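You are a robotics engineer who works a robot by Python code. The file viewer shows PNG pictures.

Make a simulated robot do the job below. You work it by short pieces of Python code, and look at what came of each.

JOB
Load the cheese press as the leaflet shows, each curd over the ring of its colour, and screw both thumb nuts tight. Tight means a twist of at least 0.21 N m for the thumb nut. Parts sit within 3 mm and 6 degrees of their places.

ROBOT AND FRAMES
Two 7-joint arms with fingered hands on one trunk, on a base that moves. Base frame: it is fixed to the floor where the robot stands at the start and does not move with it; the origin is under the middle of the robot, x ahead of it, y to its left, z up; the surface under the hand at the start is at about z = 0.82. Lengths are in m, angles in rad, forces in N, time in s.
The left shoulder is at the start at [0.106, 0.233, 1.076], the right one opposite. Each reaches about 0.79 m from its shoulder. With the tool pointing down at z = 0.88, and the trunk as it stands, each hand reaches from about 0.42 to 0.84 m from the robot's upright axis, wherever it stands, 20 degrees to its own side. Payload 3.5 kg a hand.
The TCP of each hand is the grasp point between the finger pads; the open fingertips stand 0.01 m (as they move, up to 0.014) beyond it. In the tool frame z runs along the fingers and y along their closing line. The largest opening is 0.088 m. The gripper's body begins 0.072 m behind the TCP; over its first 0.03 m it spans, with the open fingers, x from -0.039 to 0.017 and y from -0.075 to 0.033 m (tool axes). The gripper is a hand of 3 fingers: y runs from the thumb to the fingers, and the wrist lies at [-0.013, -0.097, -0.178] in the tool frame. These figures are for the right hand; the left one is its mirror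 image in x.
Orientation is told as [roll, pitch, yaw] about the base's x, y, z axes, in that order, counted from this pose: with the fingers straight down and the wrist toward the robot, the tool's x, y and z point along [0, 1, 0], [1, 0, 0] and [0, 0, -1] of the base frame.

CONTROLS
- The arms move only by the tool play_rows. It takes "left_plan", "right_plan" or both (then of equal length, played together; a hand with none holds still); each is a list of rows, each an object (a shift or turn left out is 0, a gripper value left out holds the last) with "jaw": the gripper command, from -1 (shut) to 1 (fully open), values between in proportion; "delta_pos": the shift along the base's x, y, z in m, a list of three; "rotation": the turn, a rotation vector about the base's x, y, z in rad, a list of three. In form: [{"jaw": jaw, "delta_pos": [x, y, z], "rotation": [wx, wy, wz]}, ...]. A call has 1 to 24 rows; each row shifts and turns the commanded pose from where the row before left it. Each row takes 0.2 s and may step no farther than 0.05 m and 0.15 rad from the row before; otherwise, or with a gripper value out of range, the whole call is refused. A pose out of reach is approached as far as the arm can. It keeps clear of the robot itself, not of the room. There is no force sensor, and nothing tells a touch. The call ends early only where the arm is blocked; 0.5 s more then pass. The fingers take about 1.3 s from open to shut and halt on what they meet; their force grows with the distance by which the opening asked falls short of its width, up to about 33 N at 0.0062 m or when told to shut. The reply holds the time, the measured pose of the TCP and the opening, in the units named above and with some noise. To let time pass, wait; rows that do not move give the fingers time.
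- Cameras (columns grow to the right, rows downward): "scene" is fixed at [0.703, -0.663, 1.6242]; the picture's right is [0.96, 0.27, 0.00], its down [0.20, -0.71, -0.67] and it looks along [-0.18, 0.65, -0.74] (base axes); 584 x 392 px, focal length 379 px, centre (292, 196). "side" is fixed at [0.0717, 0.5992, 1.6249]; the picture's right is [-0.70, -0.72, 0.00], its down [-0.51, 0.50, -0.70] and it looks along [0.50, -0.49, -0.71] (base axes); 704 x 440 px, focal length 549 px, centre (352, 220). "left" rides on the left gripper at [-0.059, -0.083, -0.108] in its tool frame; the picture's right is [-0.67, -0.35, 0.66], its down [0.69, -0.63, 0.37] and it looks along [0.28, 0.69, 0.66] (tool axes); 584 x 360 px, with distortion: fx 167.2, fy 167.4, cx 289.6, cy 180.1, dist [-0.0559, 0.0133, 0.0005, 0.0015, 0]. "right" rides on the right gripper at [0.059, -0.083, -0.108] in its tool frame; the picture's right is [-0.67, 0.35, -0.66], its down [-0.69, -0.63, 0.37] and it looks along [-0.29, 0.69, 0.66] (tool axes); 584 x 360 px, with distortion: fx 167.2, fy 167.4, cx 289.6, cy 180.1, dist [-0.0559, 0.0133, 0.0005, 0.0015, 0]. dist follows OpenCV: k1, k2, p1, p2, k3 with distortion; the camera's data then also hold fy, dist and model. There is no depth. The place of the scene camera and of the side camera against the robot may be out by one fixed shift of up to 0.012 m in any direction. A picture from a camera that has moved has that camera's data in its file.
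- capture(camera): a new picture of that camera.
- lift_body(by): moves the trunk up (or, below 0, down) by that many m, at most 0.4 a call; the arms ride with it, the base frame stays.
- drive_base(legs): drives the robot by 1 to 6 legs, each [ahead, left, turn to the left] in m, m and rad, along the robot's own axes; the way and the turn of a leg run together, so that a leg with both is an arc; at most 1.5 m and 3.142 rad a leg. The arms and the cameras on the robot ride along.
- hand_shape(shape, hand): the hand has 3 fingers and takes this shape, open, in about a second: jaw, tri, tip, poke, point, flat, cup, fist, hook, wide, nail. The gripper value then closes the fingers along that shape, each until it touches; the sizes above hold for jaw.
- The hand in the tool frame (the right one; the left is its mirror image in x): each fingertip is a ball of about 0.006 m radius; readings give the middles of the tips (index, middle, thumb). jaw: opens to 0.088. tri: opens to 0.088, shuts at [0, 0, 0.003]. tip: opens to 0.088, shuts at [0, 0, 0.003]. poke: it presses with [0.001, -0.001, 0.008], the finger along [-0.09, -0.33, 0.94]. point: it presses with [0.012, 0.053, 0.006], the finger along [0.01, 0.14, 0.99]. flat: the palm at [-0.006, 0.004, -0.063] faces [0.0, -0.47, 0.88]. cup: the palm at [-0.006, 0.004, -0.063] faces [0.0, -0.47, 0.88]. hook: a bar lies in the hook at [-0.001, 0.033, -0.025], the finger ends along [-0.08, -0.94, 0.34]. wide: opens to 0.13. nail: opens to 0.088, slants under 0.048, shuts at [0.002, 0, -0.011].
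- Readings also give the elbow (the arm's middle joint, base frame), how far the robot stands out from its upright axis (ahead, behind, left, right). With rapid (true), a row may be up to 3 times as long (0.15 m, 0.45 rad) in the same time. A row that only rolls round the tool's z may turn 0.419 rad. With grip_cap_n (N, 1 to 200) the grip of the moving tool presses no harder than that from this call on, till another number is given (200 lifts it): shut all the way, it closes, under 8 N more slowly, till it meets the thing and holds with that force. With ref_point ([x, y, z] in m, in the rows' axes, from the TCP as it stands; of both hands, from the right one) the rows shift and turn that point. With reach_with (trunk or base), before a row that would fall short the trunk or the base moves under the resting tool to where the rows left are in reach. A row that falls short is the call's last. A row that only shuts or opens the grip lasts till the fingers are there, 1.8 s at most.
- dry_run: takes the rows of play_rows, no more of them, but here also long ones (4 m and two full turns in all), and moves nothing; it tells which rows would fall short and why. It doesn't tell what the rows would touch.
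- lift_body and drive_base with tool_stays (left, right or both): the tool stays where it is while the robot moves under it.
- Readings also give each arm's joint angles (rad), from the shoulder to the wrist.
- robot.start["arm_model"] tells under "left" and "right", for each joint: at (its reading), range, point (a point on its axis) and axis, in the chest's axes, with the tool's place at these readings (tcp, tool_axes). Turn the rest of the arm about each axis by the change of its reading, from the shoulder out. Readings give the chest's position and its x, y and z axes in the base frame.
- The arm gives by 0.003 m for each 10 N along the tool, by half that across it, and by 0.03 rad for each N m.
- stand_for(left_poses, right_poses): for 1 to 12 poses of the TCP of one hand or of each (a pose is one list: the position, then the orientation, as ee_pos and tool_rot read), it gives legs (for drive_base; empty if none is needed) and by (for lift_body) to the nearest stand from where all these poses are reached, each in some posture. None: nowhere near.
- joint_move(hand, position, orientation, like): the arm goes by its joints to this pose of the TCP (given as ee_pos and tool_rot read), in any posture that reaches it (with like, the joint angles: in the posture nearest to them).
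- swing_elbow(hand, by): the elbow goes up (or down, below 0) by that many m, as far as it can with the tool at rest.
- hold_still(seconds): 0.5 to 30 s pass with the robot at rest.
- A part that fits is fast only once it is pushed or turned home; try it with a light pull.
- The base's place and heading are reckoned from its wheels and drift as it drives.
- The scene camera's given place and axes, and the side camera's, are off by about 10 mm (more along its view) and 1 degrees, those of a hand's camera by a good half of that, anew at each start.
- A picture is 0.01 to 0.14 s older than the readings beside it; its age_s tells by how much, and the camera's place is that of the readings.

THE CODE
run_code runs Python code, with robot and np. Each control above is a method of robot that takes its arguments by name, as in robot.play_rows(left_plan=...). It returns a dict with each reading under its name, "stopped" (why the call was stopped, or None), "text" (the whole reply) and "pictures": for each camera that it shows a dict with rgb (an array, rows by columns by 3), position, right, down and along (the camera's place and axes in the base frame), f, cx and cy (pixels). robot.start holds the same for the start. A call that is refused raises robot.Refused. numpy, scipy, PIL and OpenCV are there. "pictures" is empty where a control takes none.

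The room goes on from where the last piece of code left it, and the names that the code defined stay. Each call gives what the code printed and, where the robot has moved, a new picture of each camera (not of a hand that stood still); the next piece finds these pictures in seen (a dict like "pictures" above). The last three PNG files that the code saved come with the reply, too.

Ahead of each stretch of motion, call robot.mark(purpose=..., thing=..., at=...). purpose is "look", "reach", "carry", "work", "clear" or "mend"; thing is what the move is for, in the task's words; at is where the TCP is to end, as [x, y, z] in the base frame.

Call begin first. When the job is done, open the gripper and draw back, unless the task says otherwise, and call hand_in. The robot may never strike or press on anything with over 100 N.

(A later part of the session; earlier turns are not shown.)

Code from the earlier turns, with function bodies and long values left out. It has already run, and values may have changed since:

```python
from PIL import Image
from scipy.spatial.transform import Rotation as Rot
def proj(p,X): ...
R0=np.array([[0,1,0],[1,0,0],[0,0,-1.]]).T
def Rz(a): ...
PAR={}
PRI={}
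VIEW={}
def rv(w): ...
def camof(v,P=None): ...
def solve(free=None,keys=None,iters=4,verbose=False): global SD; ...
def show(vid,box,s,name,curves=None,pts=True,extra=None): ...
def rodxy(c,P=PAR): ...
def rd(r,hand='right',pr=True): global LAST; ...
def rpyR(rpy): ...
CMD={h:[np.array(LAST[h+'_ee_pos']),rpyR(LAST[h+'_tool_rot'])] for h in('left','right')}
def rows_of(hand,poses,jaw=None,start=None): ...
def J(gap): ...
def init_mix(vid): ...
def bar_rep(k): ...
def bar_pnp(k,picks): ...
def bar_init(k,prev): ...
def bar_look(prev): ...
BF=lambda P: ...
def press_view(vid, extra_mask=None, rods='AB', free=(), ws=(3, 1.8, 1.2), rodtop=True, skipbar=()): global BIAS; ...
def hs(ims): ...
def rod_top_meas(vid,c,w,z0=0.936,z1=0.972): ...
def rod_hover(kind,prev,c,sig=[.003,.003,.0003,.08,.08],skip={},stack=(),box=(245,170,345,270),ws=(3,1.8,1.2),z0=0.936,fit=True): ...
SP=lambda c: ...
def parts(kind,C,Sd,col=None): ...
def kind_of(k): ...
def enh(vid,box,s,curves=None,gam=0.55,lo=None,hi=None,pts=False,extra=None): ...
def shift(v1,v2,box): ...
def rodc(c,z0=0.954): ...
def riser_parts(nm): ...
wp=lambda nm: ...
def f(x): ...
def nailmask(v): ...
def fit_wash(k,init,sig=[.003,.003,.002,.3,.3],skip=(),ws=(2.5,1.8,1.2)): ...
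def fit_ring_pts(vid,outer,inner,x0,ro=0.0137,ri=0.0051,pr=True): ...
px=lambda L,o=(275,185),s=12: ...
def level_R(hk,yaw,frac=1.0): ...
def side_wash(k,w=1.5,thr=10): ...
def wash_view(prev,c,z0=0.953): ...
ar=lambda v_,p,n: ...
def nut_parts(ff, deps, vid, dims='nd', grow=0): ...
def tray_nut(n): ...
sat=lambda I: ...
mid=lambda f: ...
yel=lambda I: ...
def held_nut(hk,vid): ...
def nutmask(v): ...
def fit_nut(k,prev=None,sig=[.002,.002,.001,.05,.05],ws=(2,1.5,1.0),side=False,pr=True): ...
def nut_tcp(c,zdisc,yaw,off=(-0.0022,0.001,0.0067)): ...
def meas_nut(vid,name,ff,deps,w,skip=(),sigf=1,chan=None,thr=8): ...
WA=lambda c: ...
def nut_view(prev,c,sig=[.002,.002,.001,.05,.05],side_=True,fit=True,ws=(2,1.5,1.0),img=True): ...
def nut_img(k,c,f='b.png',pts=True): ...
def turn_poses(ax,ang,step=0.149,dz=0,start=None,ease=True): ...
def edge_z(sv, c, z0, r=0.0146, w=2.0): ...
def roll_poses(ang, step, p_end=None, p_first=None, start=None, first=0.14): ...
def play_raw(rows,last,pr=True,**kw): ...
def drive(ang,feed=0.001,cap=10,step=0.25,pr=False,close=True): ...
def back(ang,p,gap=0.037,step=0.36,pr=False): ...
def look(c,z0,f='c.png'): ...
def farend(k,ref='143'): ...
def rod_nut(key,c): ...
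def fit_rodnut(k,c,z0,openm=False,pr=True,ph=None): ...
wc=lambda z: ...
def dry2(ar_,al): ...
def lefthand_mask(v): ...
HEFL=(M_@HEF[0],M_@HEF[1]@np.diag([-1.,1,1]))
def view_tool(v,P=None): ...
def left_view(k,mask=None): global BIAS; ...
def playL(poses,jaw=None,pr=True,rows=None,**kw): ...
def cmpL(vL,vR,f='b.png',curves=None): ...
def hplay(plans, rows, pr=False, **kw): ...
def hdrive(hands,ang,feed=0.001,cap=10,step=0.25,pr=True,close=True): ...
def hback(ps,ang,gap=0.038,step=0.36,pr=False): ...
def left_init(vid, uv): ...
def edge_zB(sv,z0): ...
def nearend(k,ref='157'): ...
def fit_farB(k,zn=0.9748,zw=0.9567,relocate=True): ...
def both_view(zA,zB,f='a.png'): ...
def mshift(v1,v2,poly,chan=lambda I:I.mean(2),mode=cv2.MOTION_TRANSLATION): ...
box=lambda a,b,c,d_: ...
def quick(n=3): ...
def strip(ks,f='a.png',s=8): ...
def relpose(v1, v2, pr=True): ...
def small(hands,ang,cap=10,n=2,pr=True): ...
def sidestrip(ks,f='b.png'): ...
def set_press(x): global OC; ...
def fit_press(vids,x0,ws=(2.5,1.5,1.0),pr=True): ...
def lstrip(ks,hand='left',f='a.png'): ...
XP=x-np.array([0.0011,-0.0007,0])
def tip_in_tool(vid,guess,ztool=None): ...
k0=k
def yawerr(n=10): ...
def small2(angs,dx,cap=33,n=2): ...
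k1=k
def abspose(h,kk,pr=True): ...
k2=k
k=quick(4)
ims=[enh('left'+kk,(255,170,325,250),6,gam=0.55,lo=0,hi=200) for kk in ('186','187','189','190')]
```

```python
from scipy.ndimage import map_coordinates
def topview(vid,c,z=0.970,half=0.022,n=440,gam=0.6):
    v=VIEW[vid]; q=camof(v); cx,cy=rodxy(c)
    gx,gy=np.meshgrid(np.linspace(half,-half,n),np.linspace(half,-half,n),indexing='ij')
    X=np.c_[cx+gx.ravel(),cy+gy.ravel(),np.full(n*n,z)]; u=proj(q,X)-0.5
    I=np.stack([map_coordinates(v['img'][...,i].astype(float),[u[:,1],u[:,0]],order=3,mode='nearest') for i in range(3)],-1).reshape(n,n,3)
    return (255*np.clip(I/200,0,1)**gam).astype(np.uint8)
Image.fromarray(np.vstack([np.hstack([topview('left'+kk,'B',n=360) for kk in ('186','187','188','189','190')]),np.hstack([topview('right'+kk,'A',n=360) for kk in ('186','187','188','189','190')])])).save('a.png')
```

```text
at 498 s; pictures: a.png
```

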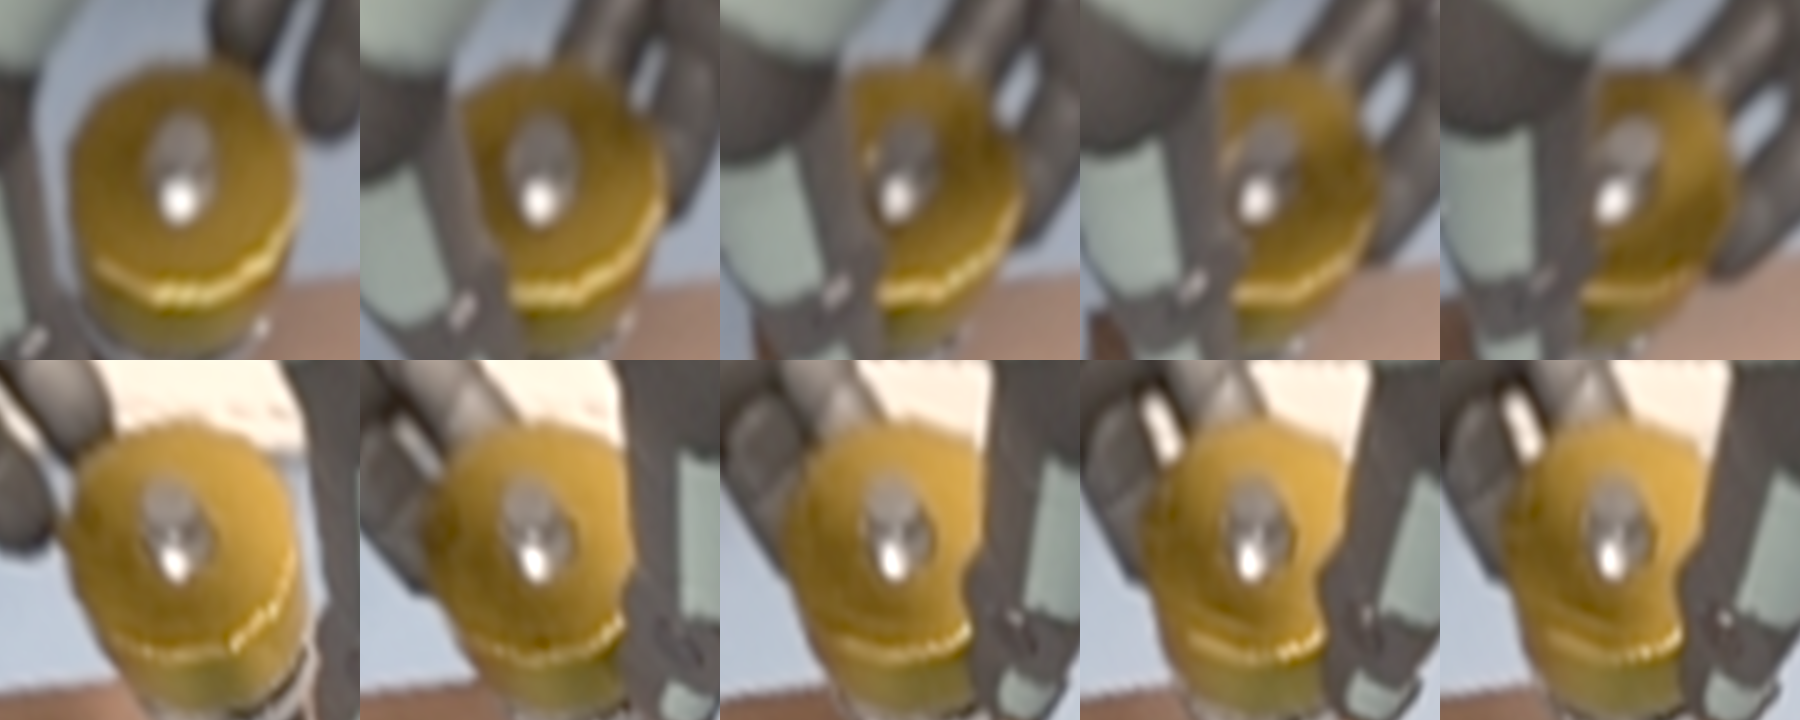

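```python
for kk in range(160,191):
    vid='left'+str(kk)
    if vid not in VIEW: continue
    v=VIEW[vid]; r=v.get('reading')
    if r is None or 'cmd' not in v: continue
    s=''
    for h in ('left','right'):
        c=VIEW[h+str(kk)]['cmd']; yaw=np.degrees(np.arctan2(c[1][1,0],c[1][0,0]))
        e=Rot.from_matrix(rpyR(r[h+'_tool_rot'])@c[1].T).as_rotvec()*1000
        s+=' | %s yaw %6.1f z %.4f ez %5.1f gap %.4f tips %s'%(h[0],yaw,c[0][2],e[2],r[h+'_finger_gap'],(np.array(r[h+'_fingertips'])[:,:2]*1000).round(1).tolist())
    print(kk,r['time_s'],s)
```

```text
162 437.2  | l yaw  -85.0 z 0.9690 ez   2.5 gap 0.0217 tips [[-5.2, 17.4], [9.2, 17.1], [-0.1, -18.5]] | r yaw   55.0 z 0.9693 ez  -4.9 gap 0.0430 tips [[5.2, 28.6], [-10.7, 28.0], [0.5, -28.5]]
163 445.3  | l yaw  -85.0 z 0.9685 ez   3.5 gap 0.0211 tips [[-4.4, 16.4], [9.9, 16.2], [-1.7, -17.7]] | r yaw -125.0 z 0.9685 ez  -5.3 gap 0.0181 tips [[5.1, 16.8], [-10.1, 14.1], [0.6, -18.4]]
164 451.1  | l yaw   95.0 z 0.9688 ez   2.9 gap 0.0205 tips [[-6.1, 16.3], [9.0, 16.3], [-1.5, -18.8]] | r yaw   55.0 z 0.9684 ez  -6.9 gap 0.0227 tips [[4.6, 16.1], [-8.6, 13.6], [0.1, -19.0]]
165 453.2  | l yaw    5.0 z 0.9684 ez  -0.3 gap 0.0198 tips [[-6.1, 16.3], [9.0, 16.3], [-0.5, -18.0]] | r yaw  -35.0 z 0.9680 ez  -6.1 gap 0.0189 tips [[5.5, 16.2], [-10.5, 14.1], [-2.1, -18.9]]
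166 455.2  | l yaw  -85.0 z 0.9680 ez   4.5 gap 0.0200 tips [[-6.1, 16.3], [9.0, 16.3], [-0.5, -18.0]] | r yaw -125.0 z 0.9676 ez  -3.3 gap 0.0193 tips [[4.9, 17.2], [-10.6, 14.3], [-0.3, -18.1]]
167 460.5  | l yaw   95.0 z 0.9684 ez   1.9 gap 0.0238 tips [[-4.6, 18.5], [9.9, 16.5], [-0.8, -18.3]] | r yaw   55.0 z 0.9680 ez  -2.9 gap 0.0227 tips [[4.7, 16.6], [-9.9, 14.1], [0.3, -20.0]]
168 462.6  | l yaw   20.0 z 0.9680 ez  -3.1 gap 0.0233 tips [[-5.5, 16.4], [8.9, 16.7], [-1.2, -17.9]] | r yaw  -20.0 z 0.9676 ez  -9.9 gap 0.0195 tips [[4.9, 15.1], [-9.6, 14.0], [-2.2, -19.1]]
169 465.0  | l yaw  -85.0 z 0.9676 ez  -4.5 gap 0.0234 tips [[-5.5, 16.4], [9.3, 16.1], [-1.7, -17.5]] | r yaw -125.0 z 0.9672 ez  -9.3 gap 0.0203 tips [[5.6, 16.8], [-8.6, 14.7], [0.2, -17.7]]
170 468.6  | l yaw   95.0 z 0.9678 ez  -0.1 gap 0.0363 tips [[-5.5, 25.0], [8.5, 24.9], [-0.4, -26.0]] | r yaw   55.0 z 0.9674 ez  -4.9 gap 0.0383 tips [[5.5, 24.8], [-8.2, 24.8], [-0.3, -26.3]]
171 470.9  | l yaw   95.0 z 0.9678 ez  -4.1 gap 0.0229 tips [[-5.3, 16.3], [10.2, 15.5], [0.0, -17.9]] | r yaw   55.0 z 0.9674 ez  -4.9 gap 0.0184 tips [[4.9, 15.9], [-10.3, 13.5], [-0.9, -19.0]]
172 473.0  | l yaw   20.0 z 0.9675 ez  -0.1 gap 0.0230 tips [[-5.3, 16.3], [10.2, 15.5], [-0.3, -18.1]] | r yaw  -20.0 z 0.9671 ez   1.1 gap 0.0196 tips [[5.1, 14.7], [-9.1, 14.8], [-2.1, -19.5]]
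173 475.1  | l yaw  -55.0 z 0.9673 ez   1.9 gap 0.0216 tips [[-5.3, 16.3], [9.1, 16.2], [-0.1, -18.2]] | r yaw  -95.0 z 0.9669 ez  -3.9 gap 0.0185 tips [[4.3, 8.3], [-8.6, 18.4], [4.8, -12.0]]
174 476.0  | l yaw  -70.0 z 0.9673 ez  -2.3 gap 0.0208 tips [[-4.4, 15.5], [9.1, 16.2], [0.4, -19.2]] | r yaw -110.0 z 0.9669 ez  -4.1 gap 0.0167 tips [[4.9, 6.2], [-8.5, 19.4], [3.1, -8.2]]
175 480.3  | l yaw   95.0 z 0.9668 ez  -2.1 gap 0.0431 tips [[-4.8, 28.1], [9.3, 28.1], [1.1, -28.9]] | r yaw   55.0 z 0.9664 ez  -9.9 gap 0.0436 tips [[4.6, 28.2], [-10.2, 28.8], [0.3, -28.4]]
176 482.4  | l yaw   95.0 z 0.9673 ez  -2.1 gap 0.0211 tips [[-4.1, 17.5], [9.3, 17.1], [-0.7, -17.4]] | r yaw   55.0 z 0.9674 ez -12.9 gap 0.0224 tips [[4.4, 16.1], [-9.8, 13.9], [-0.1, -18.6]]
177 483.7  | l yaw   95.0 z 0.9673 ez  -2.1 gap 0.0220 tips [[-5.9, 16.9], [9.3, 17.2], [-0.7, -17.4]] | r yaw   55.0 z 0.9674 ez  -8.9 gap 0.0188 tips [[4.9, 13.9], [-9.4, 10.9], [0.5, -21.5]]
178 484.8  | l yaw   75.0 z 0.9673 ez  -6.0 gap 0.0220 tips [[-3.8, 18.4], [10.2, 15.8], [-2.9, -16.1]] | r yaw   55.0 z 0.9674 ez -11.9 gap 0.0184 tips [[4.9, 13.9], [-9.4, 10.9], [0.5, -21.5]]
179 485.6  | l yaw   65.0 z 0.9673 ez  -0.5 gap 0.0205 tips [[-6.8, 16.9], [10.2, 15.8], [-1.8, -16.2]] | r yaw   55.0 z 0.9674 ez -11.9 gap 0.0172 tips [[5.8, 14.8], [-9.4, 10.9], [0.4, -20.6]]
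180 486.6  | l yaw   45.0 z 0.9673 ez  -2.4 gap 0.0202 tips [[-6.2, 16.3], [10.2, 15.8], [-0.8, -17.4]] | r yaw   55.0 z 0.9674 ez -11.9 gap 0.0172 tips [[5.8, 14.8], [-9.4, 10.9], [0.4, -20.6]]
181 487.6  | l yaw   20.0 z 0.9673 ez  -1.1 gap 0.0202 tips [[-5.3, 16.1], [10.2, 15.8], [-0.8, -17.4]] | r yaw   55.0 z 0.9674 ez -11.9 gap 0.0172 tips [[5.8, 14.8], [-9.4, 10.9], [0.4, -20.6]]
182 488.6  | l yaw   -5.0 z 0.9673 ez   2.3 gap 0.0207 tips [[-5.3, 16.1], [10.2, 15.8], [-0.8, -17.4]] | r yaw   55.0 z 0.9674 ez -11.9 gap 0.0177 tips [[5.7, 13.4], [-7.8, 11.9], [0.4, -20.6]]
183 489.6  | l yaw  -30.0 z 0.9673 ez   6.6 gap 0.0207 tips [[-5.3, 16.1], [10.0, 15.0], [-4.2, -17.0]] | r yaw   55.0 z 0.9674 ez -11.9 gap 0.0178 tips [[5.7, 13.4], [-7.8, 11.9], [0.4, -20.6]]
184 490.7  | l yaw  -38.0 z 0.9673 ez   6.2 gap 0.0202 tips [[-5.6, 16.8], [8.6, 14.6], [4.2, -16.8]] | r yaw   55.0 z 0.9674 ez -11.9 gap 0.0178 tips [[5.7, 13.4], [-7.8, 11.9], [0.4, -20.6]]
185 491.8  | l yaw  -38.0 z 0.9673 ez   4.2 gap 0.0209 tips [[-4.0, 16.7], [8.6, 14.6], [3.0, -18.1]] | r yaw   55.0 z 0.9678 ez -11.9 gap 0.0175 tips [[5.7, 13.4], [-7.8, 11.9], [0.6, -20.5]]
186 493.7  | l yaw  -38.0 z 0.9673 ez  -3.8 gap 0.0397 tips [[-3.9, 26.6], [8.8, 25.8], [1.1, -26.6]] | r yaw   55.0 z 0.9676 ez  -8.9 gap 0.0409 tips [[5.6, 25.5], [-8.5, 26.6], [-0.1, -26.3]]
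187 495.2  | l yaw  -38.0 z 0.9673 ez  -5.8 gap 0.0211 tips [[-3.6, 14.8], [9.6, 16.0], [-0.2, -18.0]] | r yaw   55.0 z 0.9676 ez -10.9 gap 0.0230 tips [[5.5, 16.6], [-8.8, 15.1], [0.4, -18.0]]
188 496.1  | l yaw  -46.0 z 0.9673 ez   1.9 gap 0.0170 tips [[-6.1, 12.9], [9.5, 14.0], [-1.7, -17.5]] | r yaw   47.0 z 0.9676 ez  -3.3 gap 0.0177 tips [[4.5, 15.1], [-8.8, 13.4], [-3.5, -18.6]]
189 497.2  | l yaw  -52.0 z 0.9673 ez   2.6 gap 0.0171 tips [[-6.4, 13.0], [10.0, 13.7], [-3.7, -16.6]] | r yaw   41.0 z 0.9676 ez  -2.6 gap 0.0161 tips [[4.9, 14.9], [-9.9, 14.5], [-5.1, -17.8]]
190 498.1  | l yaw  -60.0 z 0.9673 ez   3.2 gap 0.0176 tips [[-5.5, 12.5], [10.0, 13.7], [-3.7, -16.6]] | r yaw   41.0 z 0.9676 ez   1.4 gap 0.0159 tips [[4.9, 14.9], [-9.9, 14.5], [-4.1, -17.6]]
at 498 s; pictures: none, as the robot has not moved
```

```python
XPnow=XP.copy()
import io,contextlib
x=XP+[0.0011,-0.0007,0]
for kk in ('190','189','188','187','186','185','184','183','182','181','180','179','178'):
    try:
        g=x if kk not in('184',) else x
        with contextlib.redirect_stdout(io.StringIO()):
            x=fit_press(['side'+kk],g,ws=(4,2.5,1.5,1.0))
        set_press(x-[0.0011,-0.0007,0])
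        print(kk,'press',(x*[1000,1000,1000]).round(2),end=' '); abspose('left',kk)
    except Exception as e: print(kk,'err',repr(e))
set_press(XP)
```

```text
190 press [ 0.04 -0.75 -1.55]    -> left190 pos [-2.91  2.12 -0.25] rot [-1.23  2.4   3.9 ]
189 press [ 0.03 -0.98 -0.88]    -> left189 pos [-3.31  1.5  -0.04] rot [-0.73  0.87  4.26]
188 press [ 0.04 -0.94 -0.89]    -> left188 pos [-3.12  0.98 -0.05] rot [-1.07  1.98  2.88]
187 press [ 0.02 -0.84 -1.35]    -> left187 pos [-3.13  1.09 -0.38] rot [-1.06 -0.56 -2.13]
186 press [ 0.02 -0.98 -1.1 ]    -> left186 pos [-2.83  1.47 -0.01] rot [-1.17  0.56 -0.51]
185 press [-0.12 -0.97 -2.65]    -> left185 pos [-3.33  1.72  0.37] rot [-1.01 -0.93  5.47]
184 press [ -1.8   -0.8  -19.57]    -> left184 pos [-2.95  2.15  0.13] rot [-2.7  -1.38  6.02]
183 press [ -1.87  -0.53 -18.62]    -> left183 pos [-3.22  0.25 -0.68] rot [-0.17 -4.59 12.41]
182 press [ -2.26  -0.32 -13.85]    -> left182 pos [-4.51 -1.16 -0.73] rot [-2.15 -6.26 12.77]
181 press [ -2.61  -0.41 -11.11]    -> left181 pos [-4.55 -2.31 -0.57] rot [ 2.19 -3.94  3.19]
180 press [ -2.72  -0.3  -12.08]    -> left180 pos [-2.56 -2.76  1.09] rot [ 0.44 -7.48  4.  ]
179 press [ -2.19  -0.28 -16.6 ]    -> left179 pos [-1.49 -2.53  0.4 ] rot [ 1.98 -4.8   2.9 ]
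178 press [ -1.99  -0.41 -20.29]    -> left178 pos [-0.65 -2.88  1.13] rot [ 4.21 -1.44 -2.59]
at 498 s; pictures: none, as the robot has not moved
```

```python
k3=k
P={'left':[(CMD['left'][0].copy(),CMD['left'][1].copy())]}
r=hplay(P,{'left':[{'jaw':-1.0}]},True,grip_cap_n=21)
k=quick(4); print(k)
relpose('left'+k3,'left'+k); relpose('right'+k3,'right'+k)
abspose('left',k)
lstrip([k2,k3,k])
```

```text
left t 498.8 err mm [-3.3  0.   0.4] rot [-0.0019  0.0012 -0.0028] gap 0.0165 [[-0.0045, 0.0042, -0.0004], [0.0088, 0.0183, 0.0038], [0.0044, -0.0139, 0.001]] elbow [0.1619, 0.664, 1.1788]
191
left190 left191 124 shift mm [-0.5  -0.36 -0.14] turn mrad [ 0.93 -0.3  -3.93] res 0.117
right190 right191 118 shift mm [-0.51  0.19  0.03] turn mrad [-0.32  0.26  1.68] res 0.029
   -> left191 pos [-3.01 -0.92 -2.47] rot [-4.95  1.87 -3.02]
at 499 s; pictures: scene, side, a.png
```

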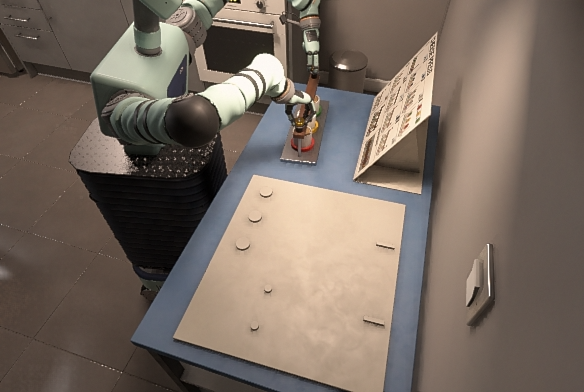

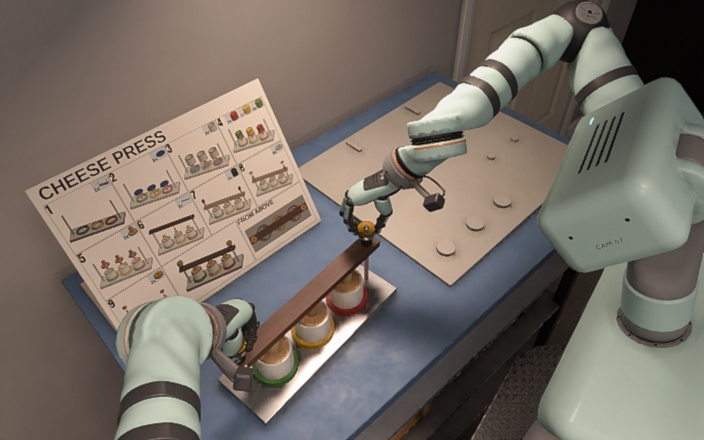

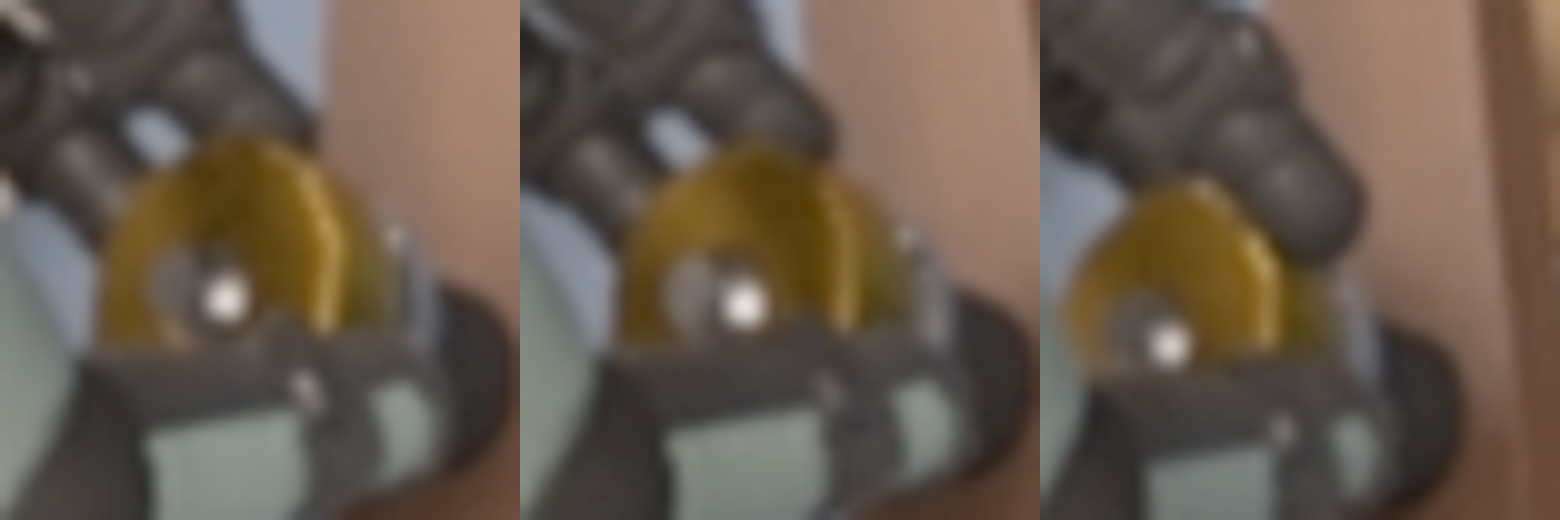

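```python
best=None
for g in ([-0.004,-0.001,0.025],[-0.004,-0.001,-0.025],[-0.002,-0.001,0.012]):
    x=fit_press(['side'+k],np.array(g),ws=(4,2.5,1.5,1.0))
x=fit_press(['side'+k],np.array([-0.004,-0.001,0.025]),ws=(4,2.5,1.5,1.0,1.0))
XP=x-[0.0011,-0.0007,0]; set_press(XP); print(XP,rodxy('A'),rodxy('B'))
for h in ('right','left'): abspose(h,k)
print(tip_in_tool('left'+k,(277,219))[:3]); print(tip_in_tool('right'+k,(297,212))[:3]); print(LAST['right_fingertips'],LAST['left_fingertips'])
Image.fromarray(hs([VIEW['left'+k]['rgb'],VIEW['right'+k]['rgb']])).save('a.png')
Image.fromarray(np.vstack([np.hstack([topview('left'+kk,'B',n=360) for kk in (k,)]+[topview('right'+kk,'A',n=360) for kk in (k,)])])).save('b.png')
Image.fromarray(hs([show('side'+kk,(200,200,420,435),3,None,pts=False) for kk in ('190',k)])).save('c.png')
```

```text
['side191'] x [-0.37  1.34 -0.19] A moved [-0.8  1.3] B moved [0.1 1.4] 0.22
['side191'] x [-1.6   0.36 -2.53] A moved [-7.7 -0.3] B moved [4.5 1. ] 0.14
['side191'] x [ 1.48  1.58 -0.45] A moved [0.4 1.4] B moved [2.6 1.7] 0.23
['side191'] x [-0.21  1.45 -0.28] A moved [-0.9  1.4] B moved [0.5 1.5] 0.22
[-0.0013  0.0022 -0.0049] (np.float64(0.4939966870127871), np.float64(0.1743664558551662)) (np.float64(0.4586810261733717), np.float64(0.45242803889800975))
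   -> right191 pos [-1.62  4.6  -0.32] rot [8.23 1.13 1.87]
   -> left191 pos [-3.05 -0.81 -3.39] rot [-3.36  3.77 -1.07]
(array([276.7, 221.2]), array([10.46, -0.93, -9.64]), np.int64(79))
(array([296.1, 210.8]), array([ 2.1 , -1.66, -6.21]), np.int64(57))
[[0.0049, 0.0149, 0.0027], [-0.0101, 0.0129, 0.0022], [-0.0017, -0.0181, 0.0018]] [[-0.0045, 0.0042, -0.0004], [0.0088, 0.0183, 0.0038], [0.0044, -0.0139, 0.001]]
at 499 s; pictures: a.png, b.png, c.png
```

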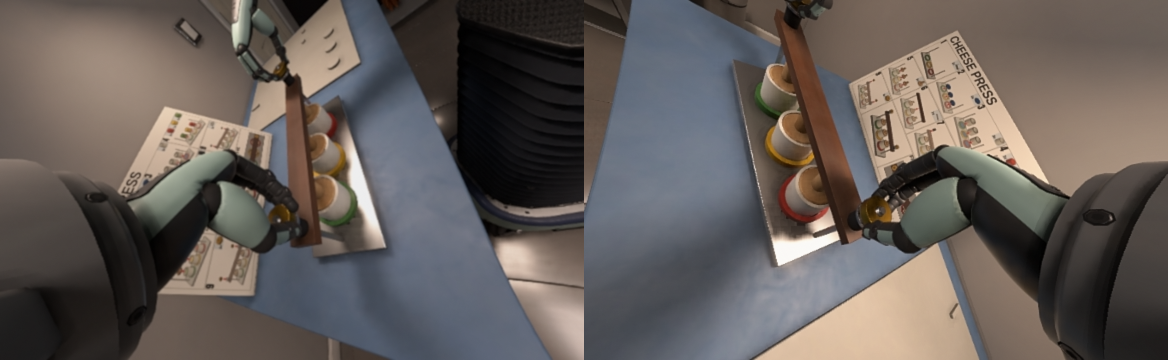

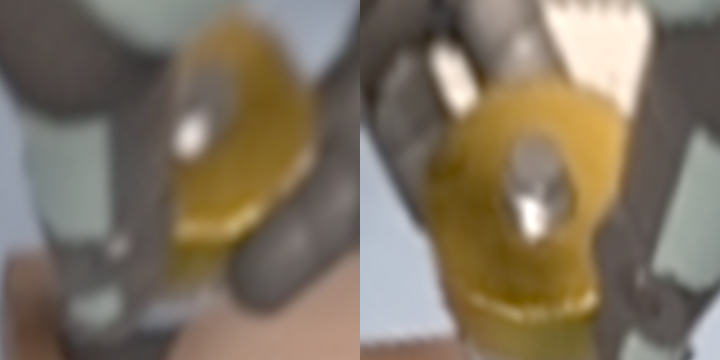

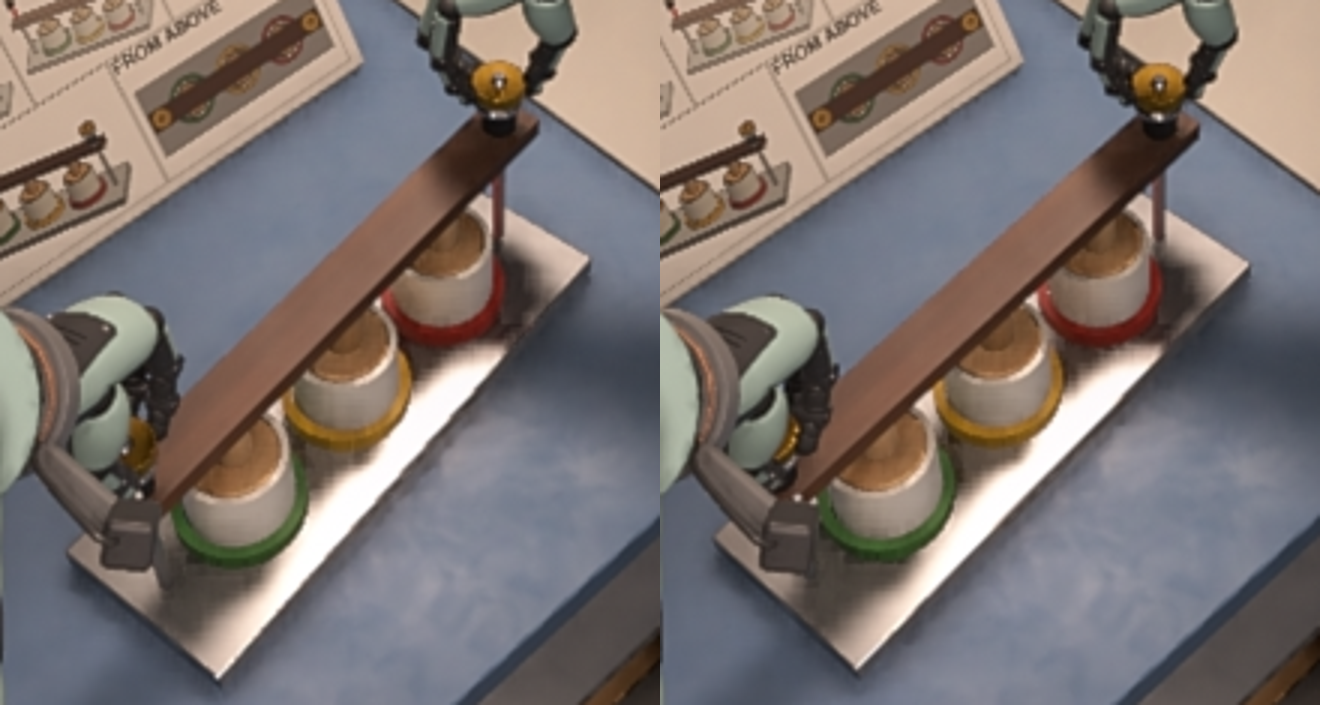

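```python
for g in ([0.0045,0.002,-0.033],[0.005,0.001,-0.04],[0.004,0.001,-0.028]):
    x=fit_press(['side'+k],np.array(g),ws=(3,2.0,1.5,1.0))
x=fit_press(['side'+k],x,ws=(1.5,1.0))
XP=x-[0.0011,-0.0007,0]; set_press(XP); print(XP,rodxy('A'),rodxy('B'))
for h in ('right','left'):
    if h=='left': PAR['v_left'+k][:]=0
    abspose(h,k)
print(tip_in_tool('left'+k,(277,219))[:3]); print(tip_in_tool('right'+k,(297,212))[:3])
print(CMD)
```

```text
['side191'] x [ 4.5   0.78 -2.52] A moved [-1.6  0.1] B moved [10.6  1.4] 0.09
['side191'] x [ 4.5   0.78 -2.52] A moved [-1.6  0.1] B moved [10.6  1.4] 0.09
['side191'] x [ 4.5   0.78 -2.52] A moved [-1.6  0.1] B moved [10.6  1.4] 0.09
['side191'] x [ 4.5   0.78 -2.52] A moved [-1.6  0.1] B moved [10.6  1.4] 0.09
[ 0.0034  0.0015 -0.044 ] (np.float64(0.49326103262409937), np.float64(0.1731072821174492)) (np.float64(0.468835959301523), np.float64(0.45233632010956704))
   -> right191 pos [-1.04  3.36  0.3 ] rot [ 9.43 -1.24  2.17]
   -> left191 pos [-2.91  2.04 -1.25] rot [-2.67  1.69 -2.2 ]
(array([276.7, 221.2]), array([12.03,  0.83, -7.48]), np.int64(79))
(array([296.1, 210.8]), array([ 1.72, -1.16, -5.6 ]), np.int64(57))
{'left': [array([0.4577, 0.4473, 0.9673]), array([[ 0.5  ,  0.866, -0.   ],
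       [-0.866,  0.5  , -0.   ],
       [ 0.   , -0.   ,  1.   ]])], 'right': [array([0.4932, 0.1696, 0.9676]), array([[ 0.7547, -0.6561,  0.    ],
       [ 0.6561,  0.7547,  0.    ],
       [ 0.    ,  0.    ,  1.    ]])]}
at 499 s; pictures: none, as the robot has not moved
```

```python
def refit_left(kk,bias,xp):
    set_press(xp); vid='left'+kk; v=VIEW[vid]; lefthand_mask(v)
    t,R=view_tool(vid); Rt=rv(bias[3:])@v['cmd'][1]@R0; tt=v['cmd'][0]+bias[:3]
    PAR['v_'+vid][:]=0; t,R=view_tool(vid)
    PAR['v_'+vid][3:]=Rot.from_matrix(Rt@R.T).as_rotvec(); PAR['v_'+vid][:3]=tt+Rt@HEFL[0]-v['position']
    PRI['v_'+vid]=(PAR['v_'+vid].copy(),np.array([0.002]*3+[0.008]*3))
    with contextlib.redirect_stdout(io.StringIO()) as f:
        press_view(vid,extra_mask=[(*rodxy(c_),0.933,0.99,0.024) for c_ in 'AB'],ws=(2.5,1.8,1.2,1.0))
    T,R=view_tool(vid); print(vid,f.getvalue().split()[1],'pos',((T-v['cmd'][0])*1000).round(2),'rot',(Rot.from_matrix(R@R0.T@v['cmd'][1].T).as_rotvec()*1000).round(2),(SD['v_'+vid][3:]*1000).round(1))
b=np.array([-0.003,0.0013,0,-0.001,0.0005,0.002]); sb=np.array([0.0011,-0.0007,0])
PX={}
for kk in ('181','182','183','184','185','186','187','188','189','190'):
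    best=None
    for g in ([-0.002,-0.0005,-0.018],[-0.001,-0.001,-0.01],[0,-0.001,-0.001]):
        with contextlib.redirect_stdout(io.StringIO()) as f: x=fit_press(['side'+kk],np.array(g),ws=(3,2,1.5,1.0))
        e=float(f.getvalue().split()[-1])
        if best is None or e<best[0]: best=(e,x)
    PX[kk]=best[1]-sb; print(kk,best[0],(best[1]*1000).round(1),end=' '); refit_left(kk,b,PX[kk])
    v=VIEW['left'+kk]; PARv=PAR['v_left'+kk].copy(); PAR['v_left'+kk][:]=0; T,R=view_tool('left'+kk); PAR['v_left'+kk][:]=PARv
    print('      cam reading rot',(Rot.from_matrix(R@R0.T@v['cmd'][1].T).as_rotvec()*1000).round(1))
set_press(XP)
for yaw in (70,55,40,25,10,-5):
    c=np.r_[rodxy('B'),0.9676]
    try:
        st=CMD['right']; up=(st[0]+[0,0,0.03],st[1]); 
        rows=rows_of('right',[up,(c+[0,0,0.03],Rz(np.radians(yaw))),(c,Rz(np.radians(yaw))),(c,Rz(np.radians(yaw-15)))])
        print(yaw,robot.dry_run(right_plan=rows)['text'][:260])
    except Exception as e: print(yaw,repr(e))
```

```text
181 0.16 [ -2.6  -0.4 -11.4] left181 0.184 pos [-5.48 -2.98  0.3 ] rot [  4.87 -11.27   6.6 ] [2.1 1.1 1. ]
      cam reading rot [ 2.9 -1.5  0.1]
182 0.13 [ -2.3  -0.3 -13.7] left182 0.243 pos [-5.89 -2.01  1.08] rot [  3.84 -12.91  16.09] [1.2 1.3 0.6]
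      cam reading rot [-0.9 -5.   3.2]
183 0.09 [ -1.9  -0.5 -18.6] left183 0.179 pos [-4.36 -0.18  0.54] rot [  3.65 -10.44  15.05] [1.5 2.  0.8]
      cam reading rot [-0.3 -4.   7.6]
184 0.09 [ -1.8  -0.8 -19.6] left184 0.183 pos [-4.13  1.68  1.55] rot [ 1.95 -8.32  8.03] [1.6 2.1 0.9]
      cam reading rot [-4.8 -1.   4.5]
185 0.09 [-0.1 -1.  -2.7] left185 0.175 pos [-4.41  1.4   1.52] rot [ 2.35 -7.94  6.9 ] [1.6 2.2 0.9]
      cam reading rot [-1.4  0.3  3.9]
186 0.09 [ 0.  -1.  -1.1] left186 0.174 pos [-4.04  1.04  1.39] rot [ 3.15 -6.78  1.15] [1.6 2.1 0.9]
      cam reading rot [-2.6  1.  -1.5]
187 0.09 [ 0.  -0.8 -1.4] left187 0.208 pos [-4.52  0.53  1.26] rot [ 4.13 -9.32 -0.01] [1.6 2.1 0.9]
      cam reading rot [-3.6  0.6 -4.4]
188 0.08 [ 0.  -0.9 -0.9] left188 0.208 pos [-4.57  0.56  1.52] rot [ 3.57 -7.36  4.92] [1.7 2.3 1. ]
      cam reading rot [-1.2  2.9  1.5]
189 0.08 [ 0.  -1.  -0.9] left189 0.155 pos [-4.39  1.22  1.2 ] rot [ 3.01 -5.77  5.99] [1.8 2.4 0.9]
      cam reading rot [-1.7  1.1  1.8]
190 0.08 [ 0.  -0.8 -1.6] left190 0.173 pos [-4.53  1.71  2.02] rot [ 5.47 -6.46  6.13] [2.  2.4 1. ]
      cam reading rot [-2.3  3.   0.9]
70 right hand would fall short: row 2 (row 2: joint 7 at its end (1 is at the shoulder); short by 0.009 m and 0.017 rad; another posture of the arm reaches the last pose; with reach_with the robot looks for a place from which the rows are in reach)
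right fingerti
55 every row is in reach
right fingertips at the last pose, as now bent (base frame): [[0.477, 0.47, 0.965], [0.485, 0.457, 0.965], [0.456, 0.443, 0.966]]
40 every row is in reach
right fingertips at the last pose, as now bent (base frame): [[0.48, 0.467, 0.965], [0.484, 0.452, 0.965], [0.453, 0.447, 0.966]]
25 right hand would fall short: row 4 (row 4: the arm would meet the robot's body; short by 0.0 m and 0.122 rad; another posture of the arm reaches the last pose; with reach_with the robot looks for a place from which the rows are in reach)
right fingertips at th
10 right hand would fall short: row 2, 3, 4 (row 2: the arm would meet the robot's body; short by 0.036 m and 0.07 rad; no clear posture reaches the last pose from here; it does with the base 0.071 m ahead and 0.071 to the left; it does with the tool turned by [0
-5 right hand would fall short: row 2, 3, 4 (row 2: the arm would meet the robot's body; short by 0.036 m and 0.105 rad; no clear posture reaches the last pose from here; it does with the base 0.0 m ahead and 0.1 to the left; it does with the tool turned by [0.48
at 499 s; pictures: scene, side
```

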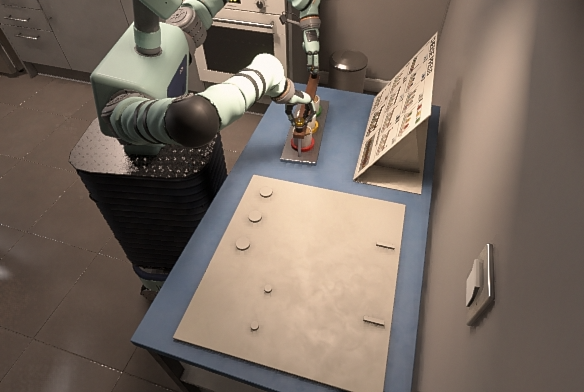

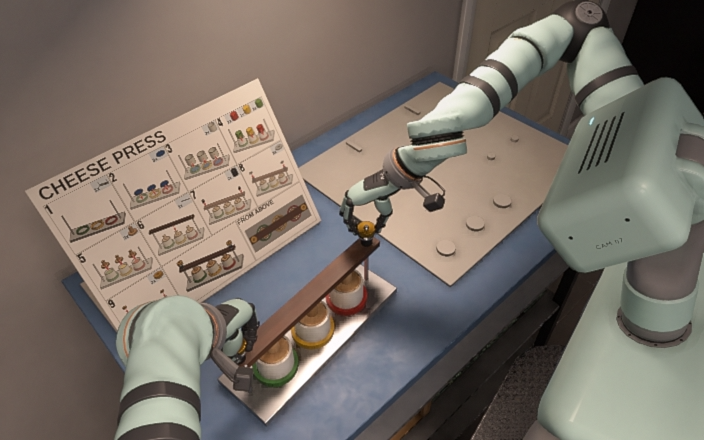

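```python
k4=k
cB=np.r_[np.array(rodxy('B'))+[0.0011,0.0009],0.9673]
robot.mark(purpose='mend',thing='far thumb nut',at=[float(x) for x in cB])
c0,Rc=CMD['left']
PL=[(c0,Rc)]+[(c0+(cB-c0)*f,Rz(np.radians(a))) for f,a in ((0.5,-54),(1.0,-46),(1,-25),(1,-3),(1,15))]
P={'left':PL,'right':[(CMD['right'][0].copy(),CMD['right'][1].copy())]*len(PL)}
Rw={h:rows_of(h,P[h]) for h in P}
Rw['left'][0]={'jaw':J(0.048)}; Rw['right'][0]={'jaw':J(0.046)}
r=hplay(P,Rw,True)
k=quick(4); print(k)
relpose('right'+k4,'right'+k)
x=fit_press(['side'+k],XP+sb); XP=x-sb; set_press(XP)
abspose('right',k); abspose('left',k)
print(tip_in_tool('left'+k,(288,212))[:3])
strip([k4,k]); 
Image.fromarray(np.hstack([topview('left'+k,'B',n=360),topview('right'+k,'A',n=360)])).save('b.png')
```

```text
left t 501.6 err mm [-1.6 -1.1  0.3] rot [-0.001  -0.0003 -0.0048] gap 0.0487 [[-0.0048, 0.0301, 0.0031], [0.0095, 0.03, 0.0027], [0.001, -0.0308, 0.0033]] elbow [0.1716, 0.6324, 1.2313]
right t 501.6 err mm [0.3 4.5 0.1] rot [ 0.0115  0.002  -0.0076] gap 0.0459 [[0.0055, 0.0297, 0.0034], [-0.0092, 0.0289, 0.0027], [0.0, -0.0303, 0.0014]] elbow [0.3901, -0.1781, 1.2146]
192
right191 right192 100 shift mm [ 1.78 -0.3  -0.72] turn mrad [ 0.46  2.14 -8.37] res 0.046
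['side192'] x [ 4.15  1.38 -2.29] A moved [-1.4  0.8] B moved [9.7 2. ] 0.12
   -> right192 pos [0.4  3.68 0.03] rot [ 8.71 -1.38 -2.74]
   -> left192 pos [-1.15 -2.15  0.6 ] rot [-1.54  0.22 -4.01]
(array([287.8, 213.9]), array([-0.29, -0.19, -5.6 ]), np.int64(76))
at 502 s; pictures: scene, right, left, side, a.png, b.png
```

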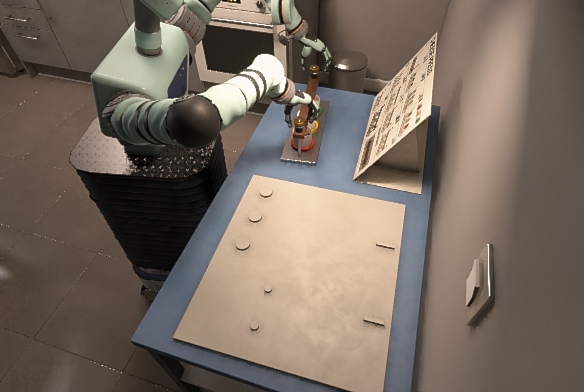

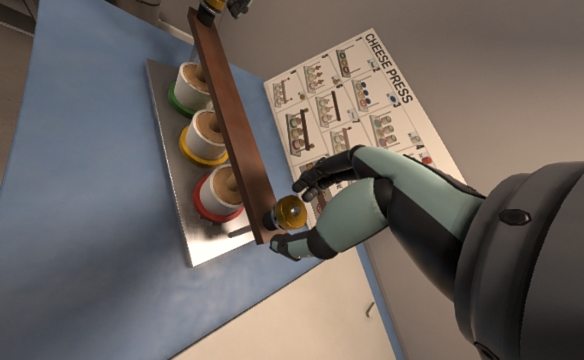

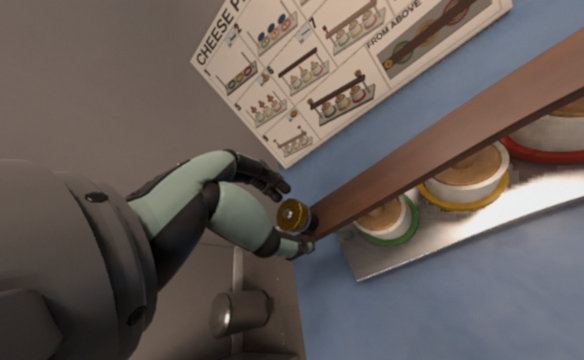

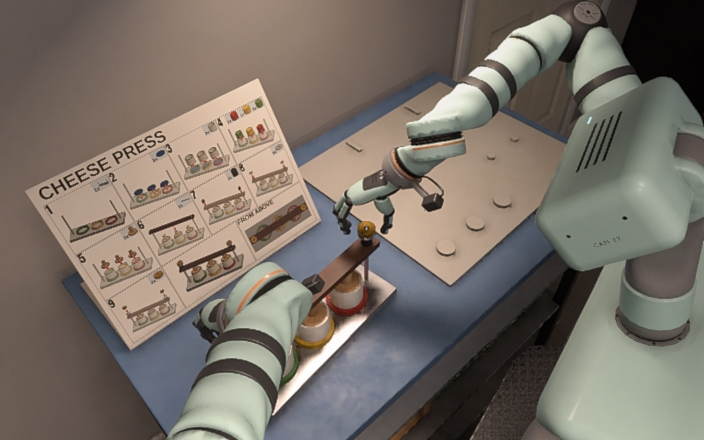

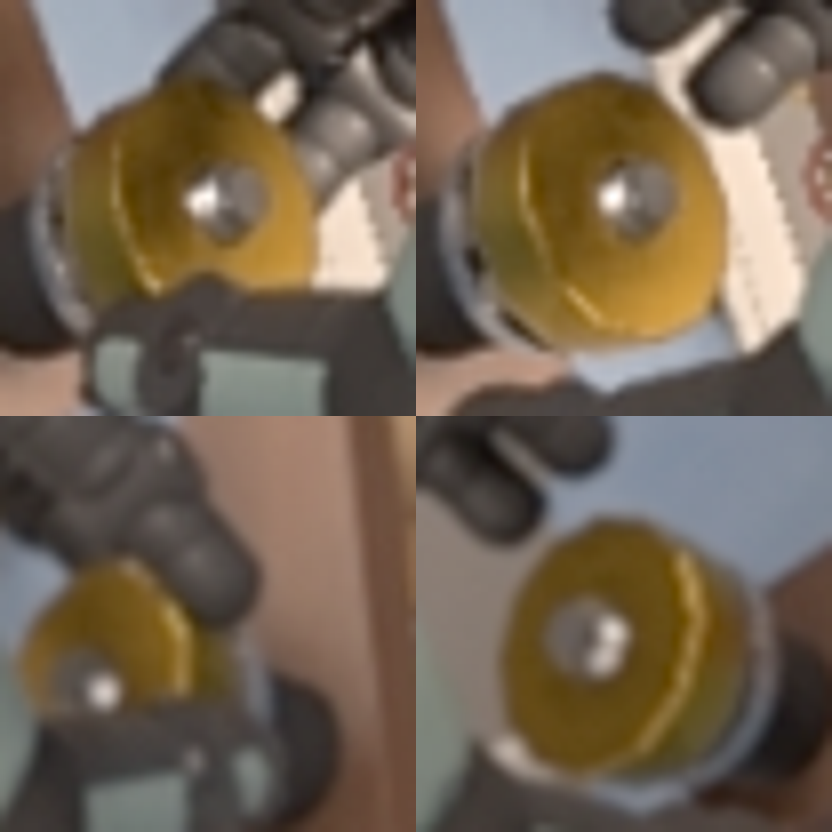

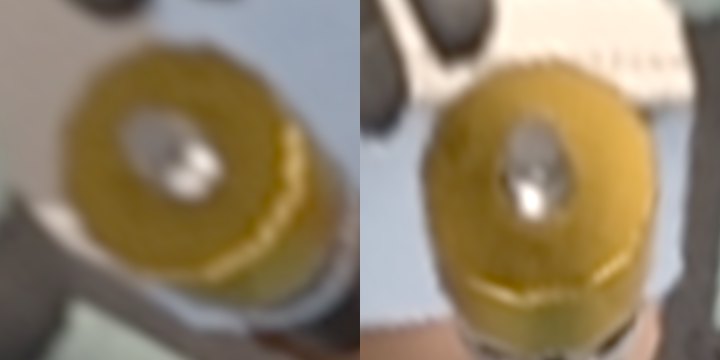

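```python
XP=np.array([0.0034,0.0015,-0.044])
PX['191']=XP.copy(); PX['192']=XP.copy()
for kk in ('175','176','177','178'):
    best=None
    for g in ([-0.005,-0.001,-0.042],[-0.004,-0.001,-0.03],[-0.002,-0.0005,-0.018]):
        with contextlib.redirect_stdout(io.StringIO()) as f: x=fit_press(['side'+kk],np.array(g),ws=(3,2,1.5,1.0))
        e=float(f.getvalue().split()[-1])
        if best is None or e<best[0]: best=(e,x)
    PX[kk]=best[1]-sb; print(kk,best)
for kk in ('175','176','177','178','183','184','185','186','187','188','189','190','191','192'):
    set_press(PX[kk]); print(VIEW['right'+kk]['cmd'][0].round(4),end=''); abspose('right',kk)
set_press(XP)
for a,b_ in (('175','176'),('176','177'),('177','178'),('178','183'),('183','184'),('184','185'),('185','186')): relpose('right'+a,'right'+b_)
```

```text
175 (0.17, array([-0.0035, -0.0008, -0.0439]))
176 (0.18, array([-0.0037, -0.0008, -0.042 ]))
177 (0.17, array([-0.0021, -0.0009, -0.0206]))
178 (0.1, array([-0.002 , -0.0004, -0.0203]))
[0.4844 0.1686 0.9664]   -> right175 pos [-0.28  1.58 -0.81] rot [ 9.93  3.35 -9.35]
[0.4844 0.1686 0.9674]   -> right176 pos [0.19 2.62 0.25] rot [ 7.59 -0.33 -9.17]
[0.4953 0.1694 0.9674]   -> right177 pos [-2.89  2.19  0.14] rot [ 6.3   3.2  -8.52]
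[0.4953 0.1694 0.9674]   -> right178 pos [-2.82  3.14  0.36] rot [ 5.28  1.7  -9.29]
[0.4953 0.1694 0.9674]   -> right183 pos [-2.58  2.4   0.52] rot [  6.09   1.74 -10.83]
[0.4953 0.1694 0.9674]   -> right184 pos [-2.49  2.34  0.42] rot [  5.31   1.54 -11.27]
[0.5005 0.1697 0.9678]   -> right185 pos [-3.14  2.39 -0.13] rot [ 5.43  3.18 -9.87]
[0.4937 0.1691 0.9676]   -> right186 pos [-0.04  2.32  0.05] rot [ 7.87  0.12 -9.06]
[0.4937 0.1691 0.9676]   -> right187 pos [-0.21  2.53  0.19] rot [  7.77   0.72 -10.03]
[0.4937 0.1691 0.9676]   -> right188 pos [-0.86  3.6   0.2 ] rot [10.4  -1.86 -0.93]
[0.4932 0.1696 0.9676]   -> right189 pos [-0.67  3.35  0.31] rot [ 8.79 -0.02  0.79]
[0.4932 0.1696 0.9676]   -> right190 pos [-0.46  3.49  0.38] rot [ 9.59 -0.29  0.3 ]
[0.4932 0.1696 0.9676]   -> right191 pos [-0.97  3.4   0.3 ] rot [8.99 0.34 1.87]
[0.4932 0.1696 0.9676]   -> right192 pos [ 0.51  2.98 -0.38] rot [ 9.54  0.95 -6.36]
right175 right176 80 shift mm [ 1.85  0.76 -0.28] turn mrad [ 1.13 -2.69  0.79] res 0.111
right176 right177 86 shift mm [ 7.77 -0.02  0.44] turn mrad [-1.22  3.36  2.27] res 0.126
right177 right178 81 shift mm [ 0.37  0.52 -0.18] turn mrad [-0.65 -0.12 -0.52] res 0.075
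right178 right183 82 shift mm [ 0.01 -0.56  0.01] turn mrad [ 0.7  -1.55 -2.38] res 0.068
right183 right184 100 shift mm [ 0.08  0.17 -0.16] turn mrad [-0.57  0.29 -0.37] res 0.07
right184 right185 101 shift mm [4.44 0.44 0.09] turn mrad [-0.61  1.77  1.08] res 0.081
right185 right186 83 shift mm [-3.99 -0.2   0.07] turn mrad [ 1.88 -5.05 -0.16] res 0.1
at 502 s; pictures: none, as the robot has not moved
```

```python
c0,Rc=CMD['left']; c1=c0+[-0.0004,0.0015,0]; dv=np.array([-0.0095,-0.0018,0]); ov=dv/np.linalg.norm(dv)*0.0032
robot.mark(purpose='mend',thing='cheese press',at=[float(x) for x in c1+dv])
PL=[(c1,Rc),(c1,Rc)]+[(c1+(dv+ov)*f,Rc) for f in (0.15,0.45,0.8,1.0)]+[(c1+dv+ov*0.2,Rc)]
Rw=rows_of('left',PL); Rw[1]={'jaw':-1.0}
r=hplay({'left':PL},{'left':Rw},True,grip_cap_n=19)
k=quick(4); print(k)
def fit_press_any(kk,gs):
    best=None
    for g in gs:
        with contextlib.redirect_stdout(io.StringIO()) as f: x=fit_press(['side'+kk],np.array(g),ws=(3,2,1.5,1.0))
        e=float(f.getvalue().split()[-1]); 
        if best is None or e<best[0]: best=(e,x,f.getvalue())
    print(best[2]); return best[1]-sb
XP=fit_press_any(k,([0,-0.0005,0],[0.001,0,-0.01],[0.003,0.0005,-0.025])); set_press(XP)
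relpose('right192','right'+k); abspose('right',k); abspose('left',k)
print(tip_in_tool('left'+k,(288,212))[:3])
strip(['192',k])
```

```text
left t 504.5 err mm [-0.1  2.2  0. ] rot [-0.0012  0.0007 -0.0028] gap 0.0173 [[-0.0066, 0.0176, 0.0039], [0.0101, 0.0129, 0.003], [-0.0003, -0.0154, 0.0019]] elbow [0.1655, 0.6359, 1.2333]
193
['side193'] x [ 0.87  1.21 -0.8 ] A moved [-1.1  1. ] B moved [2.8 1.5] 0.12

right192 right193 120 shift mm [-0.99  1.62  0.33] turn mrad [-1.04 -2.69 -0.26] res 0.027
   -> right193 pos [-0.36  5.12  0.66] rot [ 7.21 -1.48 -3.83]
   -> left193 pos [-1.75  0.66  0.59] rot [-1.2   1.48 -1.65]
(array([288.8, 209.4]), array([-3.09,  2.68, -5.61]), np.int64(72))
at 504 s; pictures: scene, left, side, a.png
```

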